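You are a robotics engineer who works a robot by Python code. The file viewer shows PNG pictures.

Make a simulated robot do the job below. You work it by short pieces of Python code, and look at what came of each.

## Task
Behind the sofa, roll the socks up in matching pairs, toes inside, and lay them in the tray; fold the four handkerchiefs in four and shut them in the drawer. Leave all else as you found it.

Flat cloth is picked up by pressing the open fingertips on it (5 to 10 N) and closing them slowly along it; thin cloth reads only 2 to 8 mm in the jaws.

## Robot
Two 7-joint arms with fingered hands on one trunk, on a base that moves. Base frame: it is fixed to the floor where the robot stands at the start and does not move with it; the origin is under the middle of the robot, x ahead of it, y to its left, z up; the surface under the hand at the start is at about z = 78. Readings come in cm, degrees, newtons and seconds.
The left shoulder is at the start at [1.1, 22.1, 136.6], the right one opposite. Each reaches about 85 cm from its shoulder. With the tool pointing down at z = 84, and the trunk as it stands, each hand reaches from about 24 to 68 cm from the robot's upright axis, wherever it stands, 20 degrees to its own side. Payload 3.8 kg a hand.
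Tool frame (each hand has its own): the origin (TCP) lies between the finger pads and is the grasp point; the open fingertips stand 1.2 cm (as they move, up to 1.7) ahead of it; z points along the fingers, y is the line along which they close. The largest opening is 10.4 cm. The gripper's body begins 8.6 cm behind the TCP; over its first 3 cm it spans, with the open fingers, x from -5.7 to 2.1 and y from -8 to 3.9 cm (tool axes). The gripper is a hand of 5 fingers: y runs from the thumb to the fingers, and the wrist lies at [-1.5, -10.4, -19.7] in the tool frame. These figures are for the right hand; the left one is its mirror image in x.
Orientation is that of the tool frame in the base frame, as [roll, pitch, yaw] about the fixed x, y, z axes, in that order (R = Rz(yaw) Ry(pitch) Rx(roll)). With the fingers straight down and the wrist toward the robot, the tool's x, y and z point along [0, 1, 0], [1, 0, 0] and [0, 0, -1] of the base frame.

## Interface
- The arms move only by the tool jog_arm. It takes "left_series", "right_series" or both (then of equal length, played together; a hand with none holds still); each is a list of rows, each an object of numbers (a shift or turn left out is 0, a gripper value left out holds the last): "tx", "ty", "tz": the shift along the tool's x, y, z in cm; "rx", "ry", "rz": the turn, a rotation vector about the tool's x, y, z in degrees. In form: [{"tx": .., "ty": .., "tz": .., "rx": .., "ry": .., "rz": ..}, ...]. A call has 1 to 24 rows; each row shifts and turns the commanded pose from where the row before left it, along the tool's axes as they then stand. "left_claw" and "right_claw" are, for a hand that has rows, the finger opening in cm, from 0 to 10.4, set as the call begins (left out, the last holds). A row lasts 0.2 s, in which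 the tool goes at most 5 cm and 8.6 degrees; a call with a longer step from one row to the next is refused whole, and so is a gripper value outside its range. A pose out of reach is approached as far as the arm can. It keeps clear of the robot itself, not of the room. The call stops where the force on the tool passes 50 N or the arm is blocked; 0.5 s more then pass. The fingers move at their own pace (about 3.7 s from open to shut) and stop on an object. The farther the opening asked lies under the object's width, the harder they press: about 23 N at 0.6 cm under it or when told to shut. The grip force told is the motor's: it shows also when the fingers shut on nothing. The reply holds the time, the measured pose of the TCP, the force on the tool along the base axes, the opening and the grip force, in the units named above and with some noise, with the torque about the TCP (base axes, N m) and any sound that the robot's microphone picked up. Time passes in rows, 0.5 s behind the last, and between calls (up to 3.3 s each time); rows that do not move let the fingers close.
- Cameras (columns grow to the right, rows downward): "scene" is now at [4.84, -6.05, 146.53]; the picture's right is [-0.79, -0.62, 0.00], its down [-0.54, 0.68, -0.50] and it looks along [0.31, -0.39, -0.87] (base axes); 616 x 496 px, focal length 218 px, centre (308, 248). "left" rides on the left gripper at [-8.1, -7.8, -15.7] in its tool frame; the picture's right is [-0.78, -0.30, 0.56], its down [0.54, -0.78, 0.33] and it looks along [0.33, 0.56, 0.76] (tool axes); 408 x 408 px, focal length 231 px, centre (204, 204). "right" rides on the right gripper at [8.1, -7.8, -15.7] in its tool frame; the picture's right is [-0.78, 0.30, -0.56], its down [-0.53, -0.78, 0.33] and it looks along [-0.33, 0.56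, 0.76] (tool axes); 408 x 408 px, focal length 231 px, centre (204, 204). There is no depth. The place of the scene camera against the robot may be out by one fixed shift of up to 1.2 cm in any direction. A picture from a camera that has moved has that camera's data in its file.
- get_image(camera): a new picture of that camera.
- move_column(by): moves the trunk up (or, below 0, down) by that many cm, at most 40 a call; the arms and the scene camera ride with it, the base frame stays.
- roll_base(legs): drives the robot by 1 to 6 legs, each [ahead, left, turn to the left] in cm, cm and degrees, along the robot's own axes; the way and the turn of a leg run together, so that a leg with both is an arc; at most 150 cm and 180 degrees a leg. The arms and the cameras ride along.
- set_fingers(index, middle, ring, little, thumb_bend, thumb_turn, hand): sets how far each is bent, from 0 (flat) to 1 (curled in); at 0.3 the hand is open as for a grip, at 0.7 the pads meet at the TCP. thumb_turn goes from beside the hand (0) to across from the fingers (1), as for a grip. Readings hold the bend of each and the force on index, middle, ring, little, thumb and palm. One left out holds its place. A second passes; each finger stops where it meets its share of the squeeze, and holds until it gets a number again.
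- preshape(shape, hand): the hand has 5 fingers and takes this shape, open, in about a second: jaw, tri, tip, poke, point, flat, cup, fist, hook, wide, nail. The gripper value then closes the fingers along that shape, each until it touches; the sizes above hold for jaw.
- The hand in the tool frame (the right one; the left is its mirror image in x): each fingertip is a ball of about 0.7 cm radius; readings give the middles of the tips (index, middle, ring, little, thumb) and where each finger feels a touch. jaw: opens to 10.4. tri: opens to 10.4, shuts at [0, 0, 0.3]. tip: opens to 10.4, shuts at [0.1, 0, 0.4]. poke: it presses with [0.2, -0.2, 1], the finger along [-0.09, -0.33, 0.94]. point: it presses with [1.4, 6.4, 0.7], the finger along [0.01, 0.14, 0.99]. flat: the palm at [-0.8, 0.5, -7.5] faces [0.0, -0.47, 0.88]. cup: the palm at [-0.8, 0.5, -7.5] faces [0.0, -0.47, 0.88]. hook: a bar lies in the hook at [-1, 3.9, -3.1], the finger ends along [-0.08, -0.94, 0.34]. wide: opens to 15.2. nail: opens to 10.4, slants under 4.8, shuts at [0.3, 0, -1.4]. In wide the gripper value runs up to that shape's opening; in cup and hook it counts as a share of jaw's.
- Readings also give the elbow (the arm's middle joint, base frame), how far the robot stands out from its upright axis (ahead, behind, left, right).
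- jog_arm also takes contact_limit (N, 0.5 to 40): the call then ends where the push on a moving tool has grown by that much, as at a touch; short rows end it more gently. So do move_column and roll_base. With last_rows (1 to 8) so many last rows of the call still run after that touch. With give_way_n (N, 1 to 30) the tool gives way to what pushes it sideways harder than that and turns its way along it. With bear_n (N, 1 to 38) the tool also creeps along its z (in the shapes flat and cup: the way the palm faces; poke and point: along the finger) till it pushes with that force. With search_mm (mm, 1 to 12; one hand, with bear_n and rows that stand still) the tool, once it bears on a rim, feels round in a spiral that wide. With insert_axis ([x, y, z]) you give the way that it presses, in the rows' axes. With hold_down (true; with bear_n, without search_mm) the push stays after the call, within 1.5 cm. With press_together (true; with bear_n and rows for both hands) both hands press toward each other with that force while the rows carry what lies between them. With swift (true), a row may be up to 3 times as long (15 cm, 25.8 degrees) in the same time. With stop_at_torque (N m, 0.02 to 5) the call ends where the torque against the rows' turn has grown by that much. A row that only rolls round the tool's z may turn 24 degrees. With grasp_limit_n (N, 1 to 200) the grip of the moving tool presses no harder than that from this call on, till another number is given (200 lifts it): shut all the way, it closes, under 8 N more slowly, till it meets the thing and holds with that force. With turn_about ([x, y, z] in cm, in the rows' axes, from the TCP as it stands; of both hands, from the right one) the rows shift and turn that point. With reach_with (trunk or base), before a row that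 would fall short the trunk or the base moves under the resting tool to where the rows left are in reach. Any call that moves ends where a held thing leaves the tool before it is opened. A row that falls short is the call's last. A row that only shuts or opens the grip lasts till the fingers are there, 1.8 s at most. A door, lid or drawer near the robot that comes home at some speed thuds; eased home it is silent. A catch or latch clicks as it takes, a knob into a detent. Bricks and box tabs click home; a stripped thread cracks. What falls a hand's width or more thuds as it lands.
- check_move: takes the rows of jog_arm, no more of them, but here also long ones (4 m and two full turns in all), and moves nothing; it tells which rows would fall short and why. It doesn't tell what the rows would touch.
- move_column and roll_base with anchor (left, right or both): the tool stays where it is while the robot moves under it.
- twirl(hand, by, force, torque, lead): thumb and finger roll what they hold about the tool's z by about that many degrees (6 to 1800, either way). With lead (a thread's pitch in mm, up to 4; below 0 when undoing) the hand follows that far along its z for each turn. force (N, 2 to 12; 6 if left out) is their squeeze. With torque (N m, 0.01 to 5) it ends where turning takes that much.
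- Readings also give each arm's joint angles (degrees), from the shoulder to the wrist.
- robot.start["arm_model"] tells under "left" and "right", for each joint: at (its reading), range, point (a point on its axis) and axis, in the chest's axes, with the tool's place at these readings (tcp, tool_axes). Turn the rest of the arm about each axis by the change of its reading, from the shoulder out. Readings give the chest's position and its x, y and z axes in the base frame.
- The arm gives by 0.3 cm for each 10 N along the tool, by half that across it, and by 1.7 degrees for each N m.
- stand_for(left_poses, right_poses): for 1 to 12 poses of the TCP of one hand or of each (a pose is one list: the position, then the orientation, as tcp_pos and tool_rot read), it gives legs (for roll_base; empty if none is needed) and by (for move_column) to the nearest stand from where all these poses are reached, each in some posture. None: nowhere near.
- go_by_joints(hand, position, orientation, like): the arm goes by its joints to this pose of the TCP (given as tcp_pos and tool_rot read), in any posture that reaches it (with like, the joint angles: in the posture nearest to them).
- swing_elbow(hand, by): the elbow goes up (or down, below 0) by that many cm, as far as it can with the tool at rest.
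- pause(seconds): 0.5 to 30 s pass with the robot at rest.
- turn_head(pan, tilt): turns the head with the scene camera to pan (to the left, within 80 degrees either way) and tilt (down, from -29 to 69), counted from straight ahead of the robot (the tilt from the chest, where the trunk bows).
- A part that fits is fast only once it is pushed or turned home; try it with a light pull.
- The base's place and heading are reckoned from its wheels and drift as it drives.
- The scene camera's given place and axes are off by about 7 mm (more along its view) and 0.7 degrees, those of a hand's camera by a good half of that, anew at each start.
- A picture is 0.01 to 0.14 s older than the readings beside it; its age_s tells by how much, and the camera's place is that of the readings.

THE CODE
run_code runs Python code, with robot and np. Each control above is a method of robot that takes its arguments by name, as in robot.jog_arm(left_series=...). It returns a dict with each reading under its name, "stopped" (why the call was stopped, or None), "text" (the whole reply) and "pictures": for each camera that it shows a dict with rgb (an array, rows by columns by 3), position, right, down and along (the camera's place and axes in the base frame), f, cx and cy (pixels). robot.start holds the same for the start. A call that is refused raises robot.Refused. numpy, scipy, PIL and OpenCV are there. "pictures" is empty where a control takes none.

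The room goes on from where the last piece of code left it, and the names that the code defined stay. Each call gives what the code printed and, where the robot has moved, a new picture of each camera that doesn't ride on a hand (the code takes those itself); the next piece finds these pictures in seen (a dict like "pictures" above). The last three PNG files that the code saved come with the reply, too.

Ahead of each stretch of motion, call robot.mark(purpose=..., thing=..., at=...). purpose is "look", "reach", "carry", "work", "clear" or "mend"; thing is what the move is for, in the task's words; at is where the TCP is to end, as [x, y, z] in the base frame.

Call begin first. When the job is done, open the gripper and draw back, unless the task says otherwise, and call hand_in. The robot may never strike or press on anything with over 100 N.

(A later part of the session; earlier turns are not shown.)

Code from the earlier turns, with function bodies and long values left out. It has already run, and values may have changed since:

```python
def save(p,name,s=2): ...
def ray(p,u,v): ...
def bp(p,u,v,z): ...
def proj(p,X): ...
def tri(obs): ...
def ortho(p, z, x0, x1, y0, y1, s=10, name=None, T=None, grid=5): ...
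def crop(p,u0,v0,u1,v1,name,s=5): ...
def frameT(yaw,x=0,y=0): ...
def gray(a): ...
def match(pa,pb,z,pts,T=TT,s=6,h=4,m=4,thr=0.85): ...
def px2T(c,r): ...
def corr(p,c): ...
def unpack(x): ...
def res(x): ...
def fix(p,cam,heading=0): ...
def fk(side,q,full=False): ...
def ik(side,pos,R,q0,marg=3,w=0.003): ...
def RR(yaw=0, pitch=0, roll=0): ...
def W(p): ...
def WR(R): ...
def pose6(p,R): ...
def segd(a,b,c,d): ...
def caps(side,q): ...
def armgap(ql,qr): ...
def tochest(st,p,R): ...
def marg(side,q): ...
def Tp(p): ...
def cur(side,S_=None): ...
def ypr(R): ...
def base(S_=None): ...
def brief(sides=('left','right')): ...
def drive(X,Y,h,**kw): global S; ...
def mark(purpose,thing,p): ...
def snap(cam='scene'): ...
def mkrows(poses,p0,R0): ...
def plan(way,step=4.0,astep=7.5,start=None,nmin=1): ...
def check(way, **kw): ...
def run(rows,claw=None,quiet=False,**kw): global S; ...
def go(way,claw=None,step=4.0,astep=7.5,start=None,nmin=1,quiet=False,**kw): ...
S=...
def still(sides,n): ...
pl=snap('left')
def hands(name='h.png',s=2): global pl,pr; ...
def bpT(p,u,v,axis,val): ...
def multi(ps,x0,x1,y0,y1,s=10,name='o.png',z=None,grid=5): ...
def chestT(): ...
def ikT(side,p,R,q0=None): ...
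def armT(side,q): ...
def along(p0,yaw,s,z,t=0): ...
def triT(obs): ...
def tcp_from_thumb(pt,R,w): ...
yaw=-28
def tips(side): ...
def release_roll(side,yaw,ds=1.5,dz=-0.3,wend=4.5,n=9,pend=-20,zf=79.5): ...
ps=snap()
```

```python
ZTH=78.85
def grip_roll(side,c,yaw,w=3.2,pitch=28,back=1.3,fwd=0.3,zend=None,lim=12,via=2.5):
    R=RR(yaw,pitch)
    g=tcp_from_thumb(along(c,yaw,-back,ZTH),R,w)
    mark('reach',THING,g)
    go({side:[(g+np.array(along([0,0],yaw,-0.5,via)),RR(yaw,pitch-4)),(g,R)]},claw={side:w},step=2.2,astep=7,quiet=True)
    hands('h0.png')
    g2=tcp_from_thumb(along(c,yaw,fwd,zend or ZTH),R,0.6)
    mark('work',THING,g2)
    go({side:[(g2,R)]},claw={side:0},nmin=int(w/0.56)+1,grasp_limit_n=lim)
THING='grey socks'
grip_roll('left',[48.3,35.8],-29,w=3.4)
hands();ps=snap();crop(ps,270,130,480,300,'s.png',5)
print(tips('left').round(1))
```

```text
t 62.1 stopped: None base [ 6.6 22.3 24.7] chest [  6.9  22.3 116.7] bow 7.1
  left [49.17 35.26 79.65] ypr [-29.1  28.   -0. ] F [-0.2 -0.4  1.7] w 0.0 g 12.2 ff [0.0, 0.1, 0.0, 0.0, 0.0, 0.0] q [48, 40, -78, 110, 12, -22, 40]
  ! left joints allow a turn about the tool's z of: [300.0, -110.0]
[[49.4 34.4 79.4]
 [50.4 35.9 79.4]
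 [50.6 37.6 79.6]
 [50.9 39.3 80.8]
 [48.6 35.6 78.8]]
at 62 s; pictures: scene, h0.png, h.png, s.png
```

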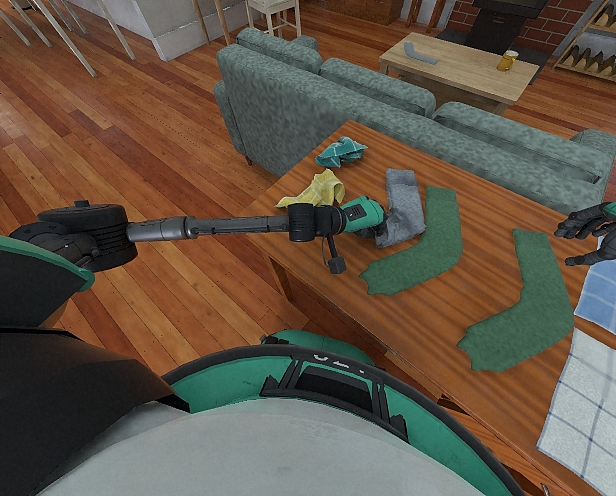

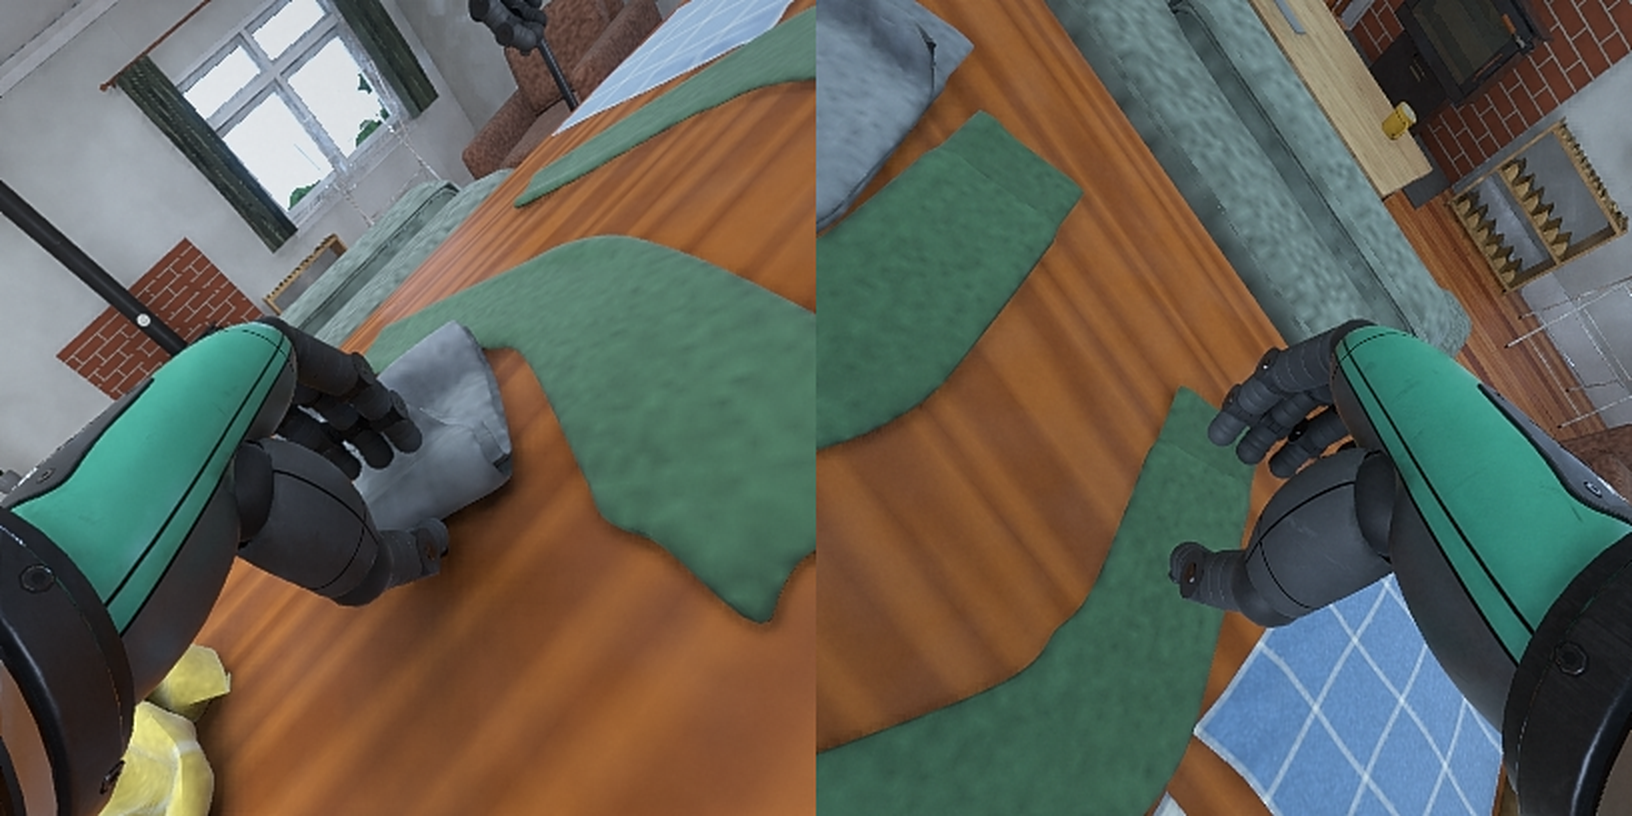

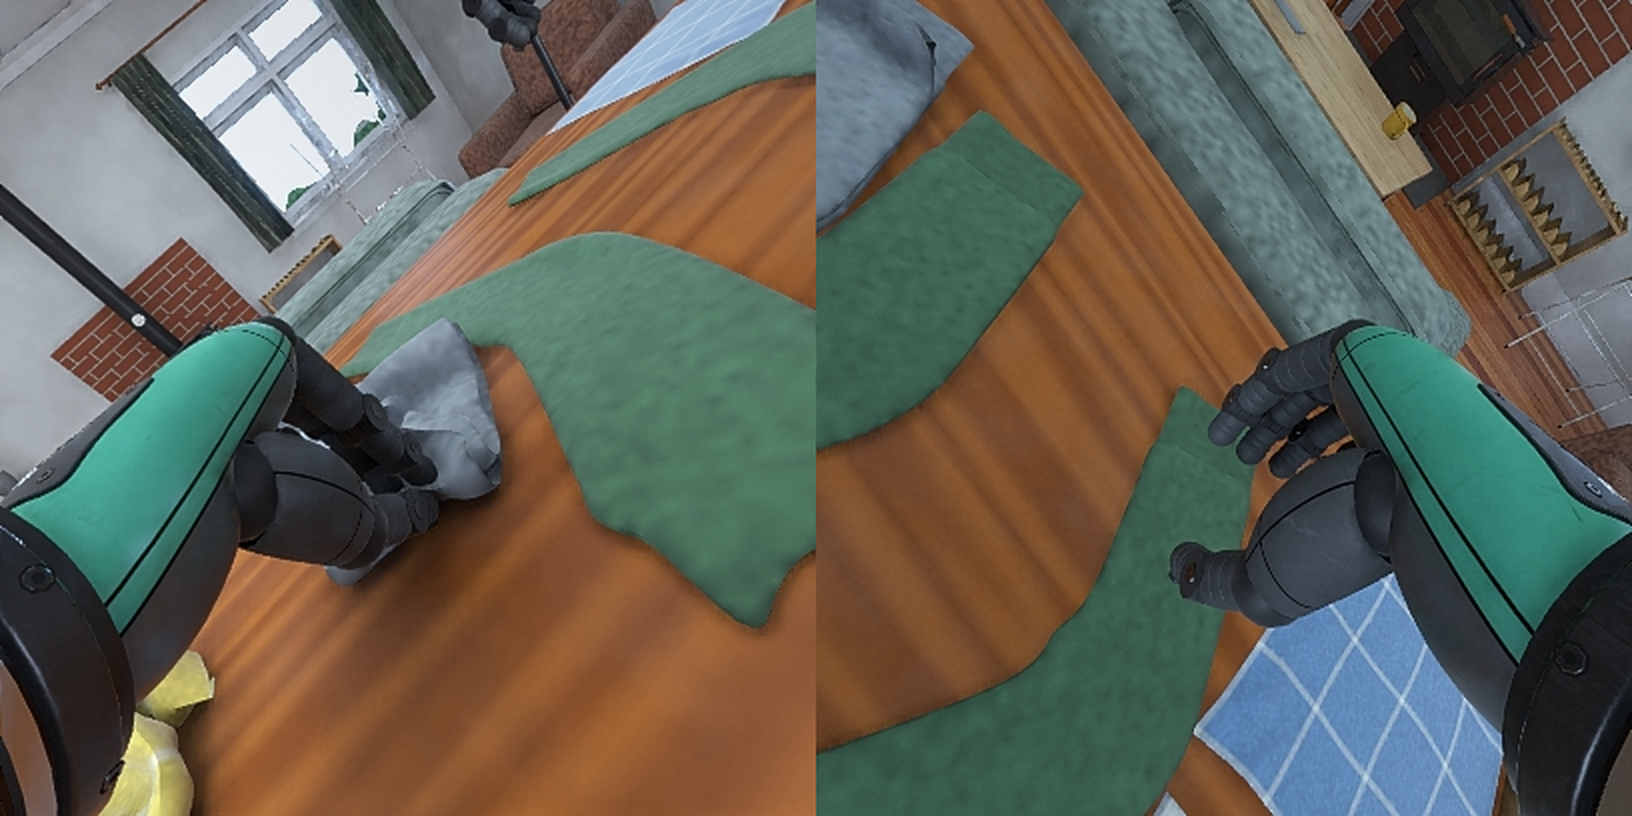

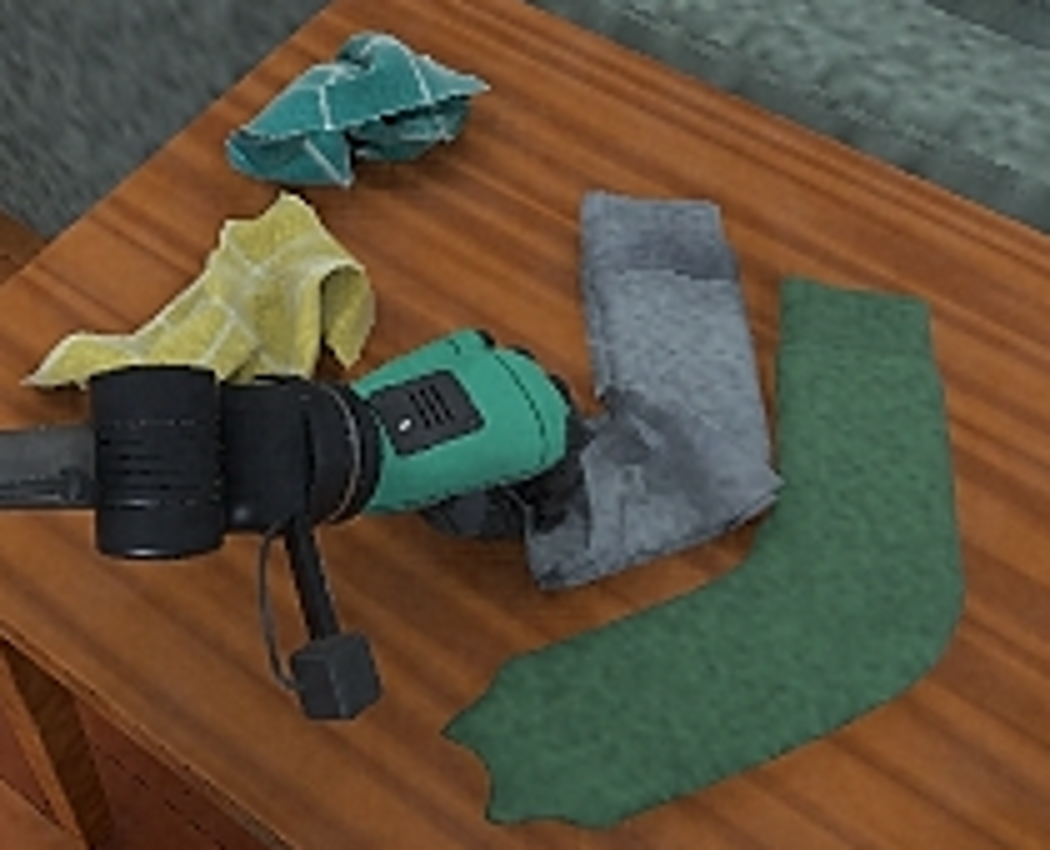

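```python
mark('work',THING,[40.3,38.8,81.2])
go({'left':[([47.5,36,80.4],RR(-29,24)),([40.3,38.8,81.2],RR(-27,8))]},step=2.2)
hands();ps=snap();crop(ps,270,130,480,300,'s.png',5)
multi([pl,ps],33,75,22,52,s=18,z=78.4)
```

```text
t 64.2 stopped: None base [ 6.6 22.3 24.7] chest [  6.9  22.3 116.7] bow 7.1
  left [40.4  38.73 81.12] ypr [-27.2   7.8  -0.2] F [ 0.1 -0.1  0.1] w 0.0 g 11.7 ff [0.0, 0.1, 0.0, 0.1, 0.0, 0.1] q [60, 51, -86, 127, 33, -45, 36]
  ! left joints allow a turn about the tool's z of: [210.0, -110.0]
at 64 s; pictures: scene, h.png, s.png, o.png
```

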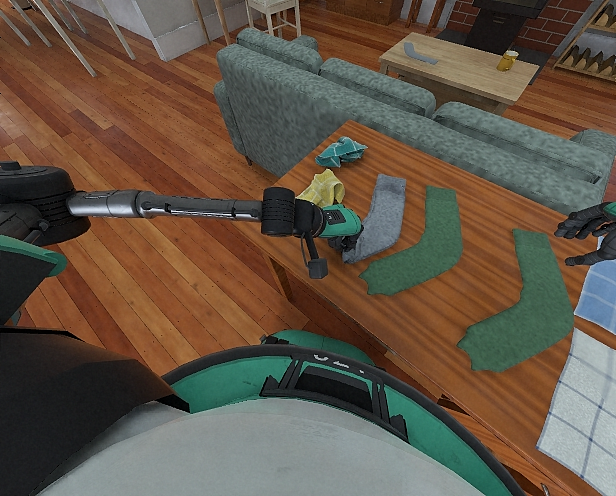

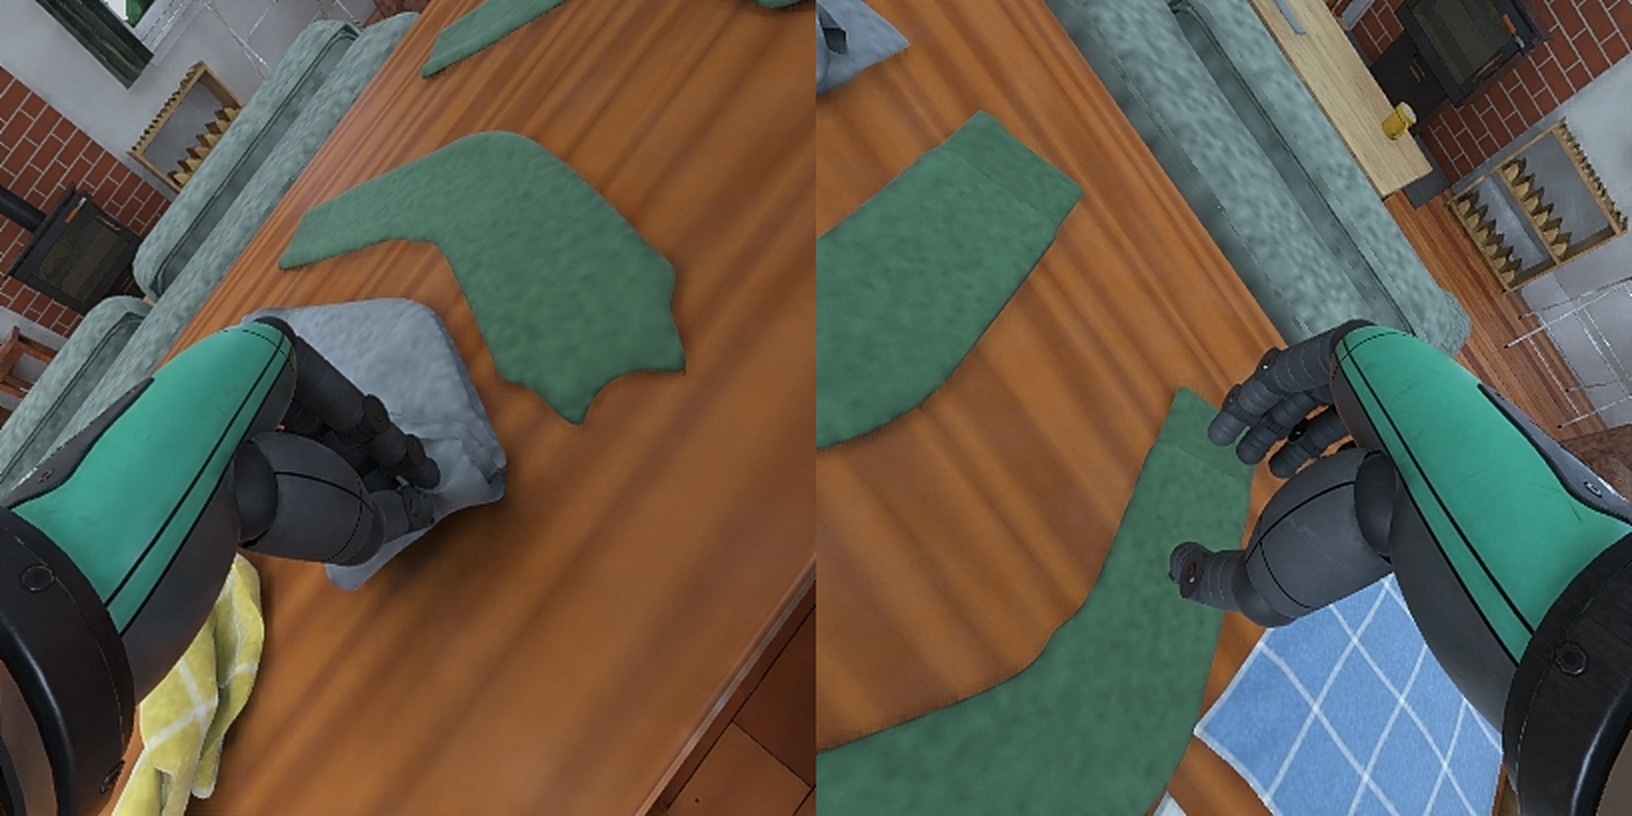

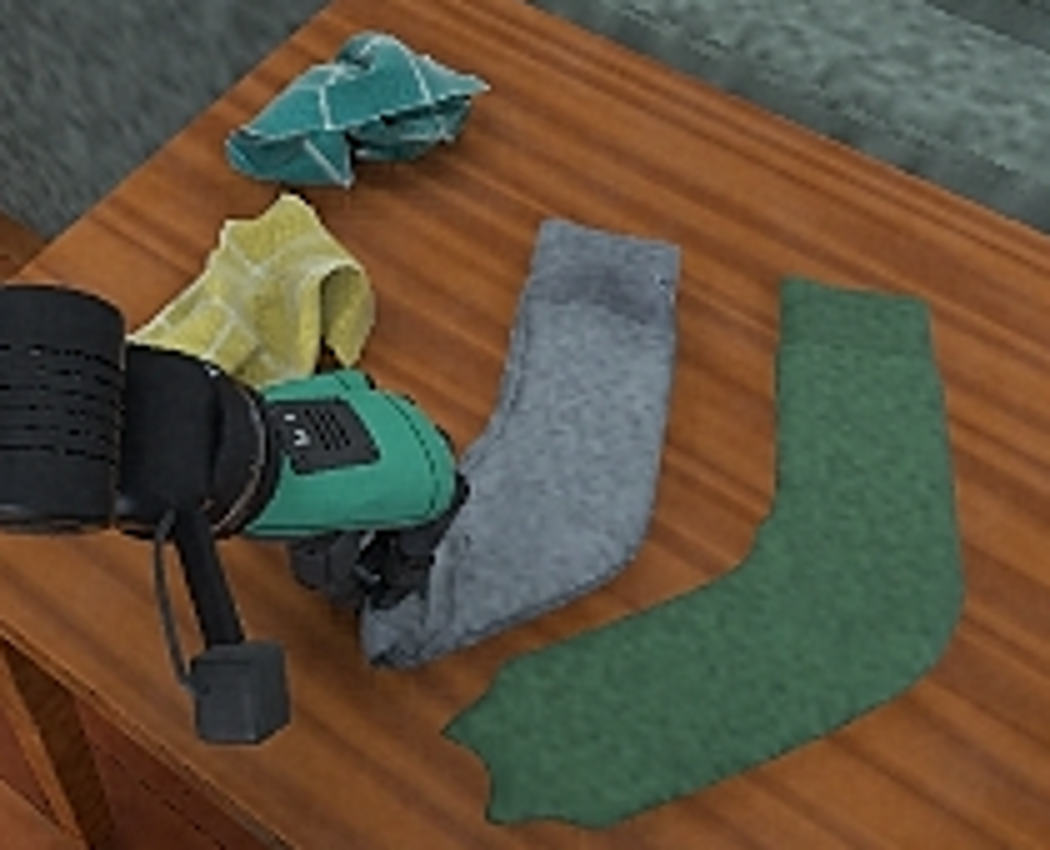

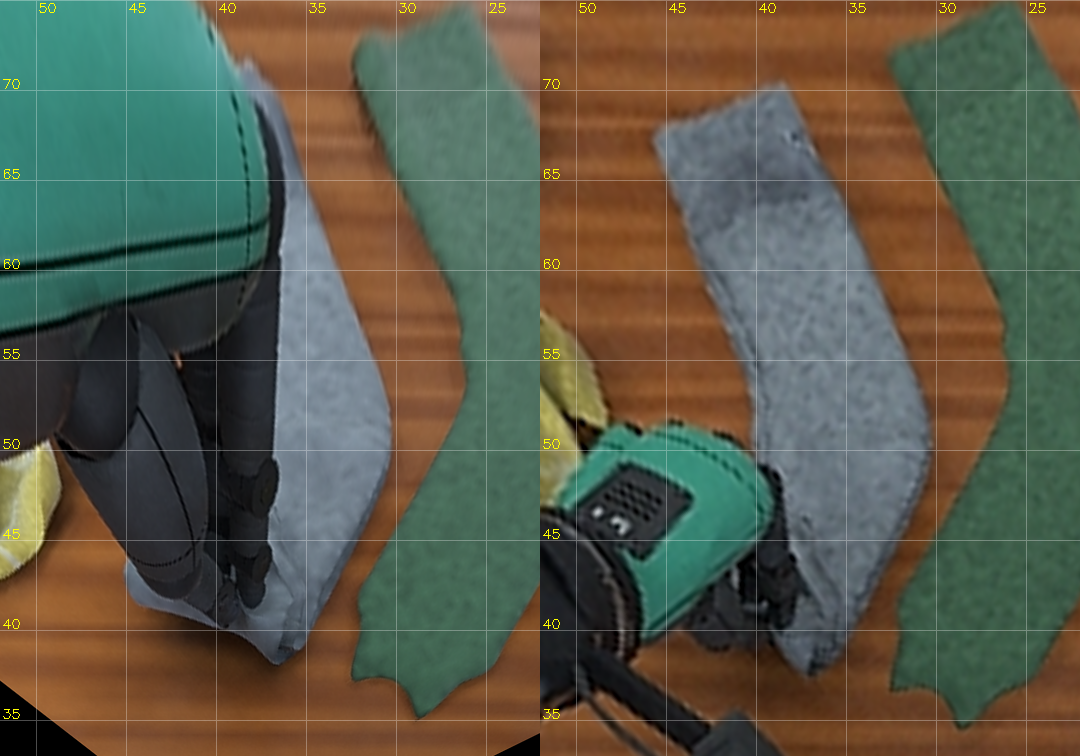

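```python
p1=cur('left')[0]
way={'left':[(along(p1,-26,0.8,83.4),RR(-26,-8)),(along(p1,-26,3.2,85.2),RR(-24,-30))]}
mark('work',THING,way['left'][-1][0])
go(way,step=2,astep=7)
hands();ps=snap();crop(ps,270,130,480,300,'s.png',5);crop(pl,160,150,290,290,'a.png',7)
```

```text
t 66.0 stopped: None base [ 6.6 22.3 24.7] chest [  6.9  22.3 116.7] bow 7.1
  left [43.27 37.36 85.29] ypr [-23.4 -29.8   0.3] F [0.4 0.1 0.3] w 0.0 g 11.4 ff [0.0, 0.0, 0.0, 0.0, 0.1, 0.1] q [78, 22, -84, 100, 69, -86, 29]
  ! left joints allow a turn about the tool's z of: [110.0, -120.0]
at 66 s; pictures: scene, h.png, s.png, a.png
```

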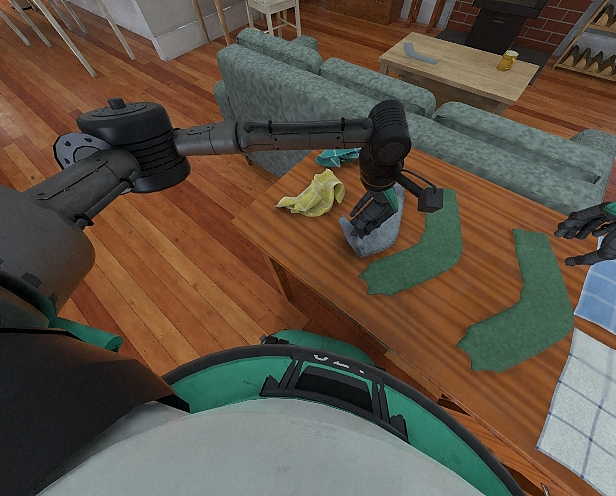

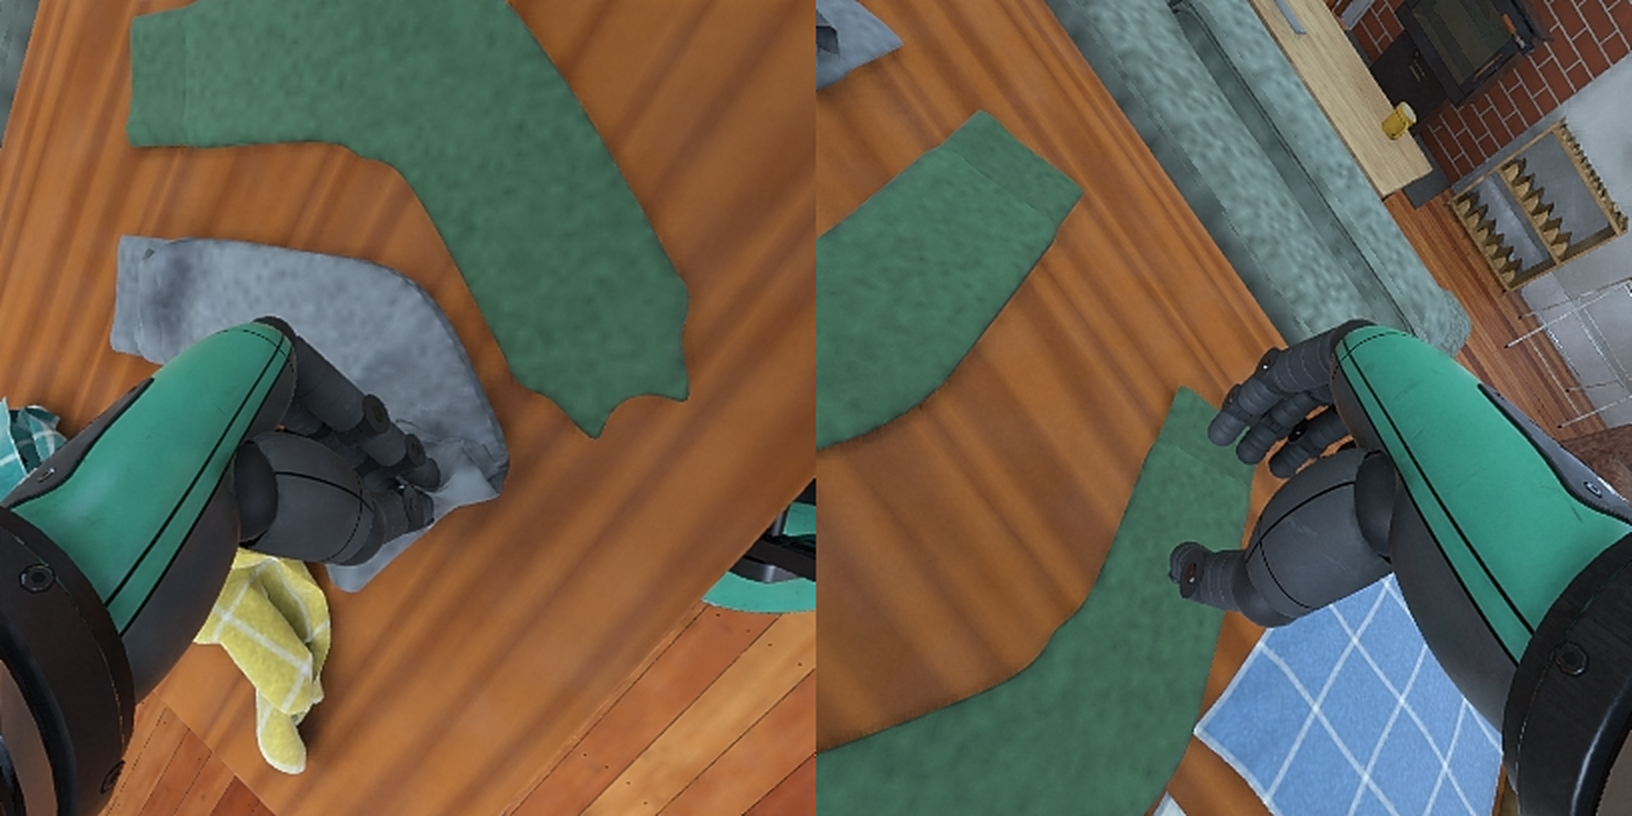

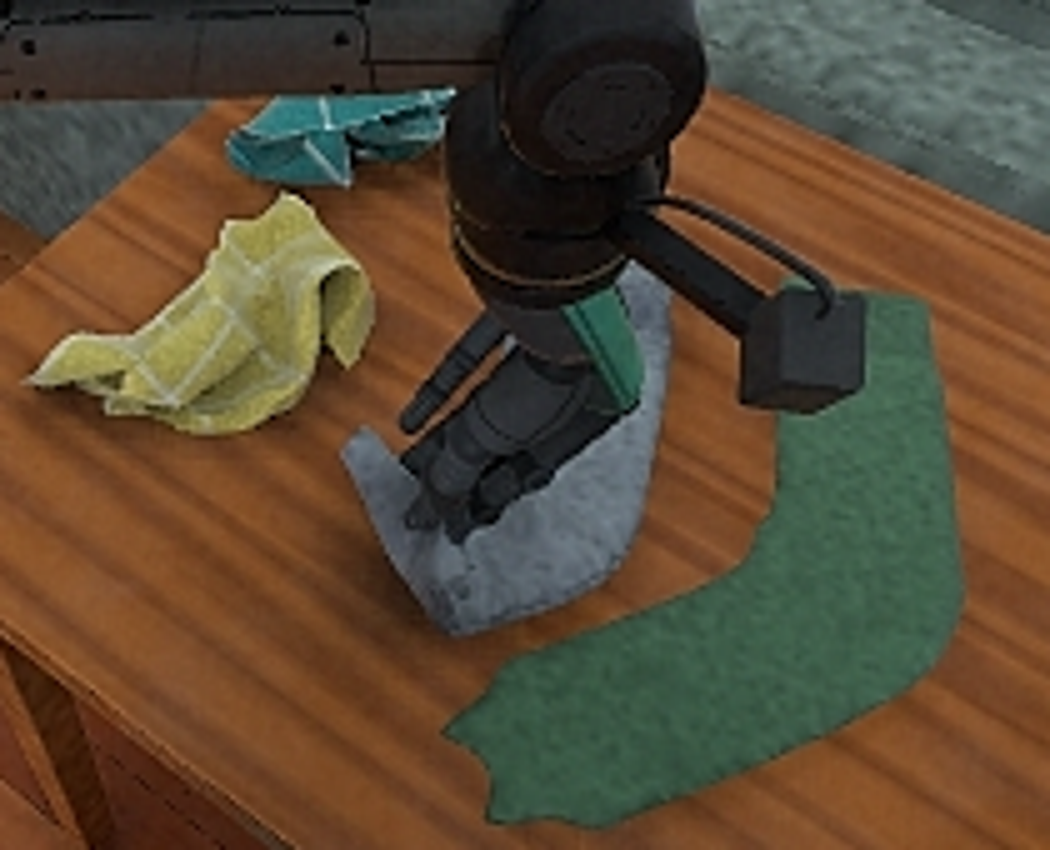

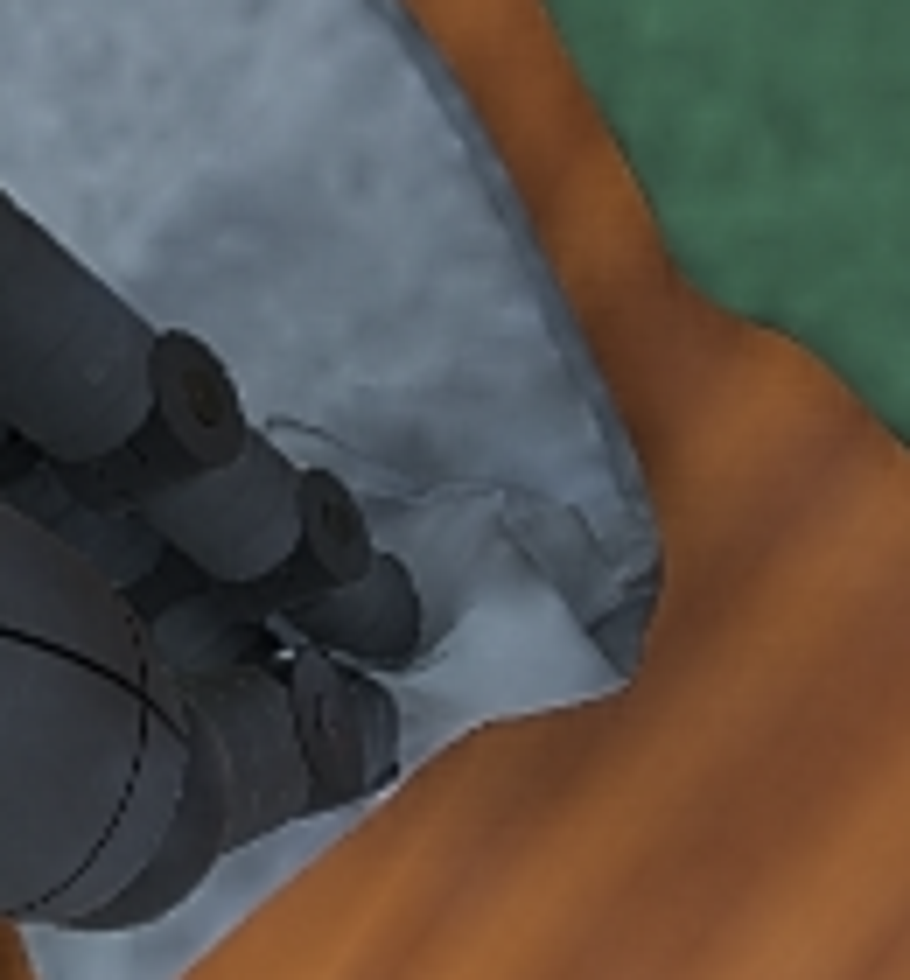

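```python
p1=cur('left')[0]
way={'left':[(along(p1,-22,3.4,84.4),RR(-21,-42)),(along(p1,-20,6.0,81.9),RR(-18,-45))]}
check(way)
mark('work',THING,way['left'][-1][0])
go(way,step=2,astep=7)
hands('h0.png')
mark('clear',THING,along(p1,-20,7,85))
release_roll('left',-18,ds=0.5,dz=0.3,wend=3.4,n=6,pend=-22,zf=80.6)
go({'left':[(along(p1,-20,7,85.5),RR(-16,-10)),(along(p1,-20,3.5,86),RR(-12,10))]},claw={'left':4.5},step=2.5)
hands();ps=snap();crop(ps,270,130,480,300,'s.png',5);crop(pl,160,150,290,290,'a.png',7)
```

```text
check: every row is in reach
left fingertips at the last pose, as now bent (base frame): [[57.3, 16.2, 81.4], [58.6, 17.7, 81.2], [59.6, 19.0, 81.8], [61.3, 19.5, 82.5], [57.2, 17.4, 82.2]]
t 67.5 stopped: None base [ 6.6 22.3 24.7] chest [  7.   22.3 116.7] bow 7.2
  left [48.93 35.22 81.82] ypr [-18.2 -45.3  -0.1] F [ 0.1 -0.1  0.8] w 0.0 g 11.7 ff [0.1, 0.0, 0.0, 0.0, 0.0, 0.1] q [79, -2, -86, 59, 75, -92, 19]
  ! left joints allow a turn about the tool's z of: [50.0, -60.0]
t 69.2 stopped: None base [ 6.6 22.3 24.7] chest [  7.   22.3 116.6] bow 7.2
  left [50.78 34.86 81.87] ypr [-18.  -21.9   0. ] F [0.5 0.2 0.1] w 3.17 g 0.0 ff [0.0, 0.0, 0.0, 0.0, 0.0, 0.0] q [77, 13, -86, 85, 63, -74, 30]
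  ! left joints allow a turn about the tool's z of: [80.0, -100.0]
t 70.7 stopped: None base [ 6.6 22.3 24.7] chest [  6.9  22.3 116.7] bow 7.1
  left [46.59 36.16 86.08] ypr [-12.2  10.2  -0. ] F [0.  0.  0.2] w 4.19 g 0.2 ff [0.0, 0.0, 0.1, 0.1, 0.1, 0.1] q [69, 38, -86, 123, 26, -61, 58]
  ! left joints allow a turn about the tool's z of: [220.0, -70.0]
at 71 s; pictures: scene, h.png, s.png, a.png
```

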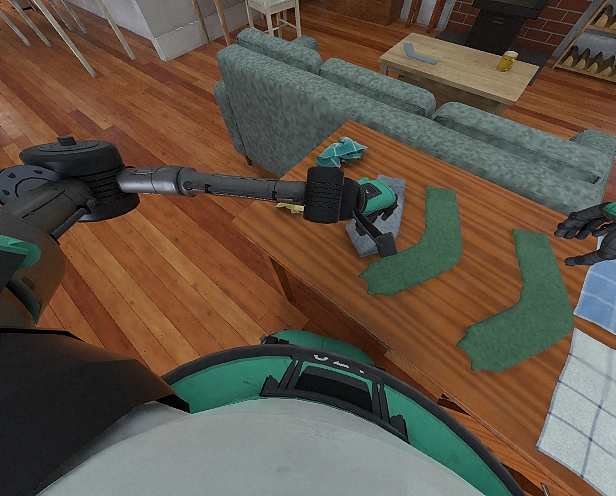

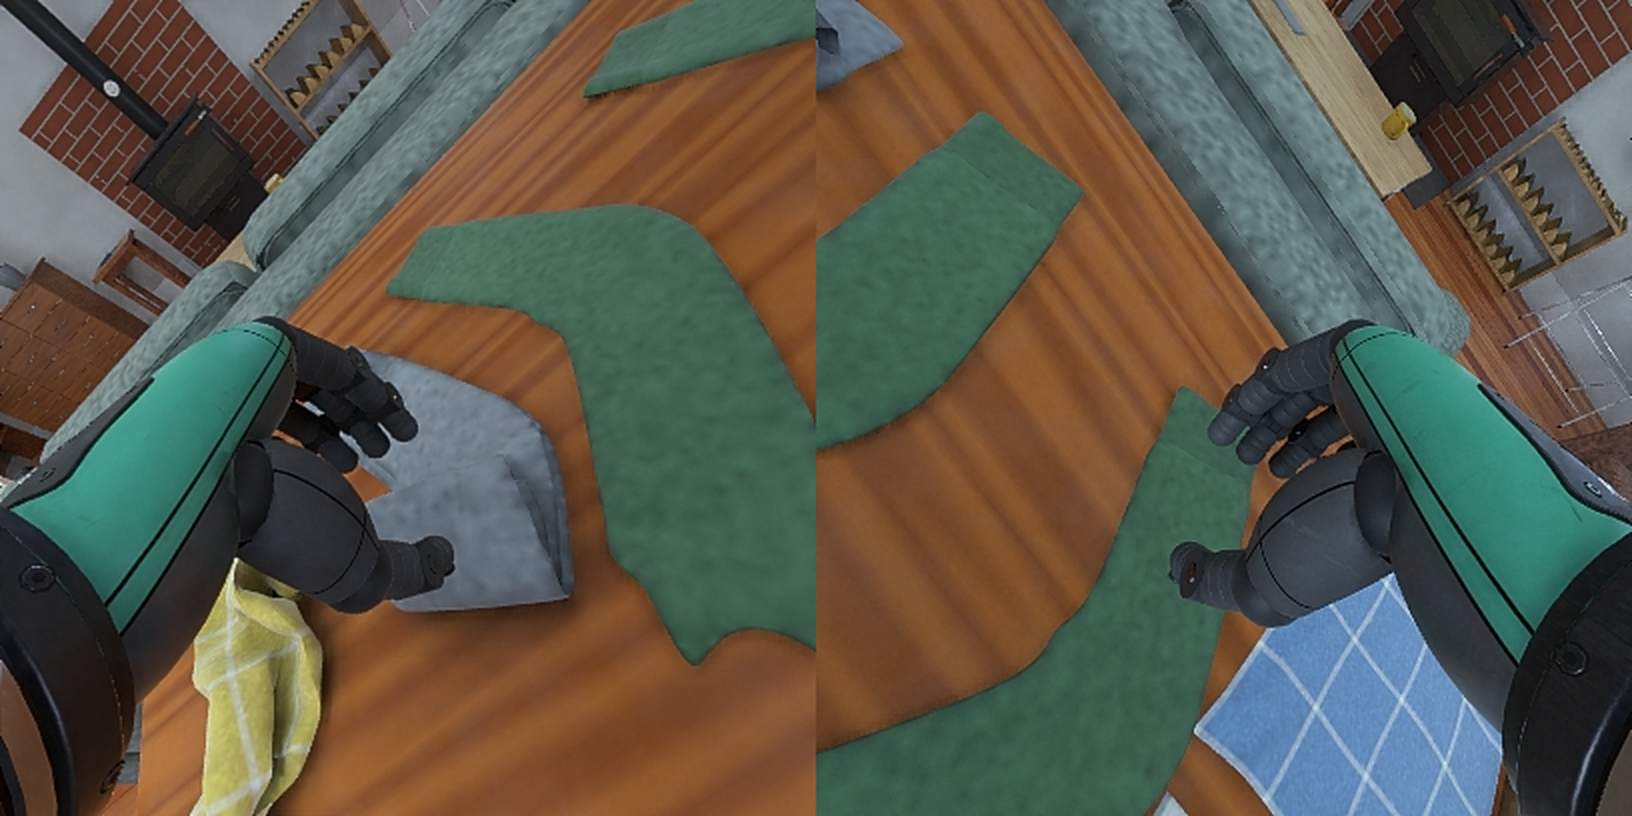

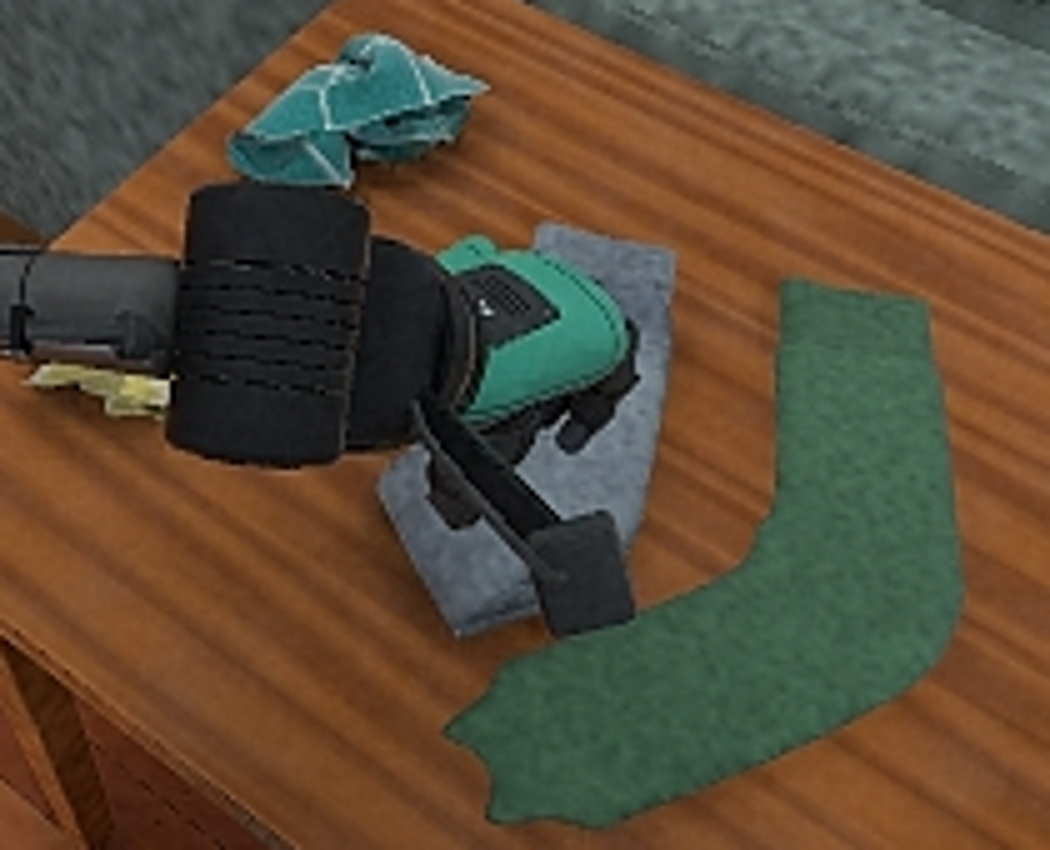

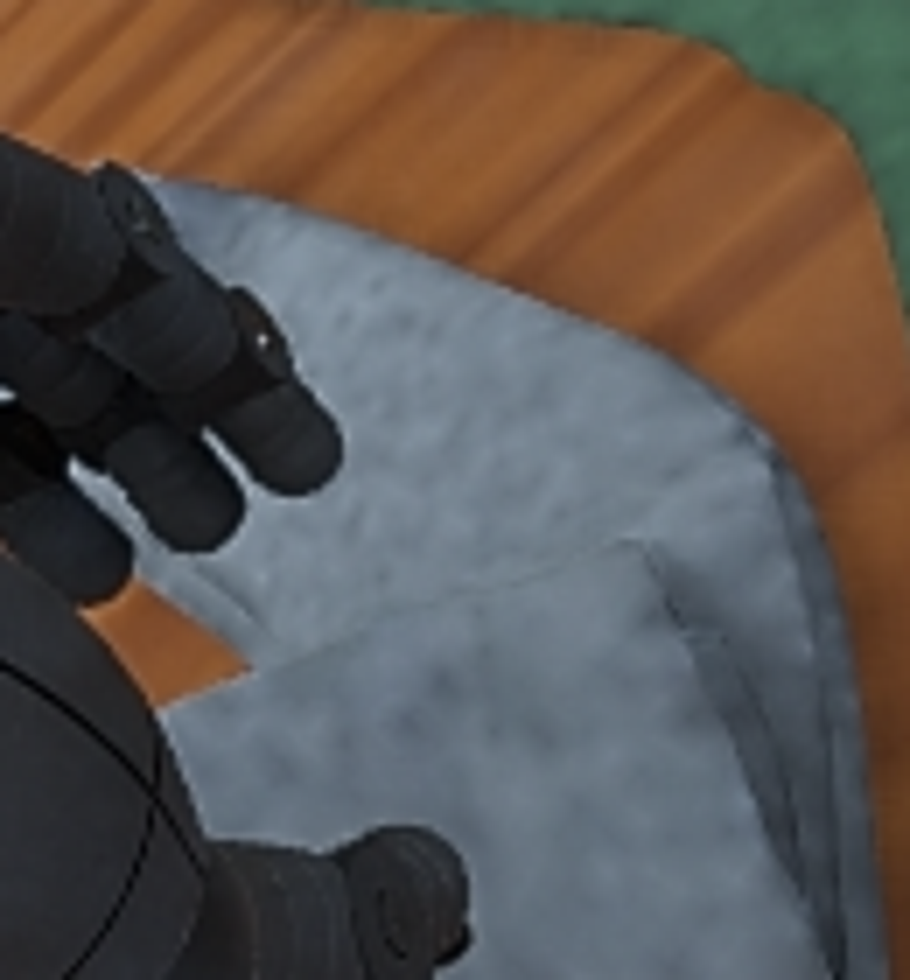

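```python
multi([pl,ps],33,75,22,52,s=18,z=79.2);crop(pl,170,200,310,320,'a.png',7)
```

```text
at 71 s; pictures: o.png, a.png
```

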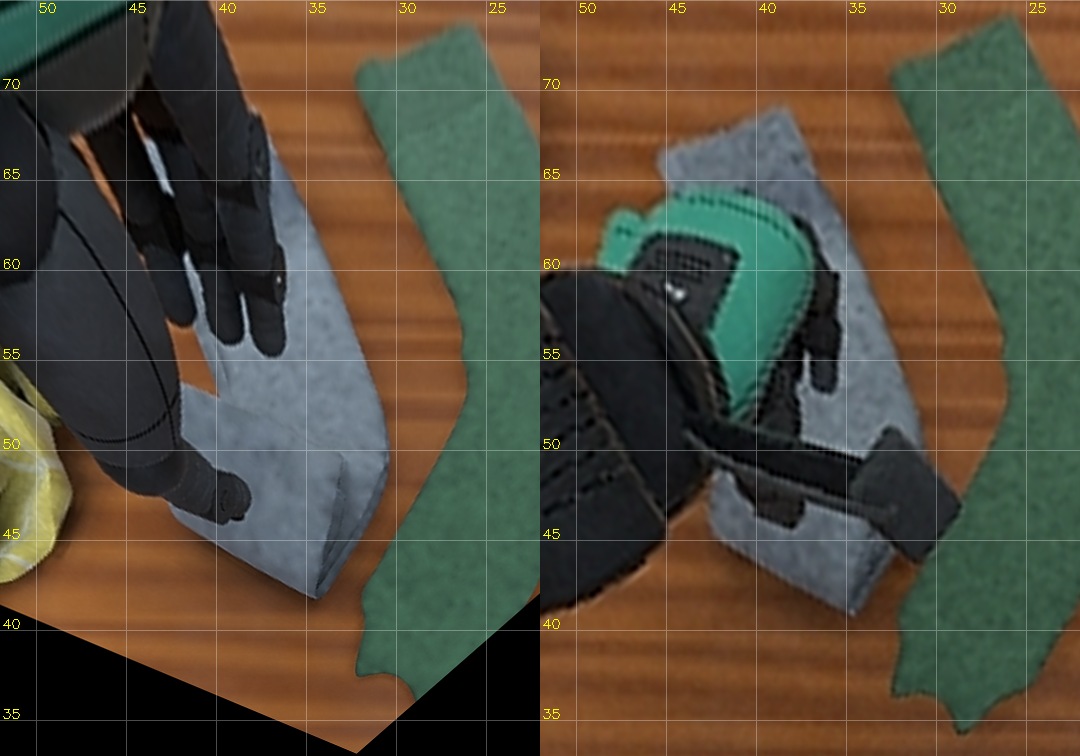

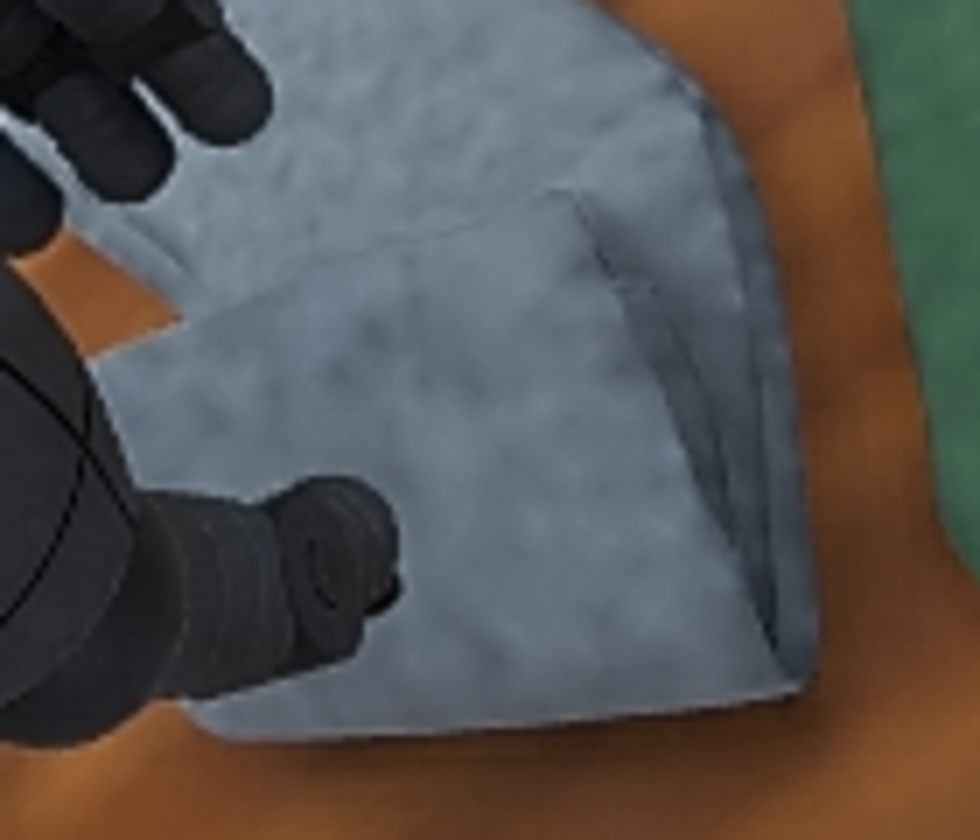

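```python
grip_roll('left',[43.3,38.0],-27,w=4.2,pitch=26,back=1.4,fwd=0.8,via=3)
hands();ps=snap();crop(ps,270,130,480,300,'s.png',5)
print(tips('left').round(1))
```

```text
t 74.3 stopped: None base [ 6.6 22.3 24.7] chest [  6.9  22.3 116.7] bow 7.1
  left [44.77 37.2  79.8 ] ypr [-26.9  26.4   0.1] F [0.6 0.1 5.3] w 0.0 g 12.1 ff [0.0, 0.0, 0.0, 0.0, 0.1, 0.0] q [52, 50, -86, 119, 0, -25, 56]
  ! left joints allow a turn about the tool's z of: [300.0, -140.0]
[[44.9 36.5 79.5]
 [45.8 37.9 79.7]
 [46.3 39.6 79.8]
 [46.4 41.2 81. ]
 [43.6 37.7 78.9]]
at 74 s; pictures: scene, h0.png, h.png, s.png
```

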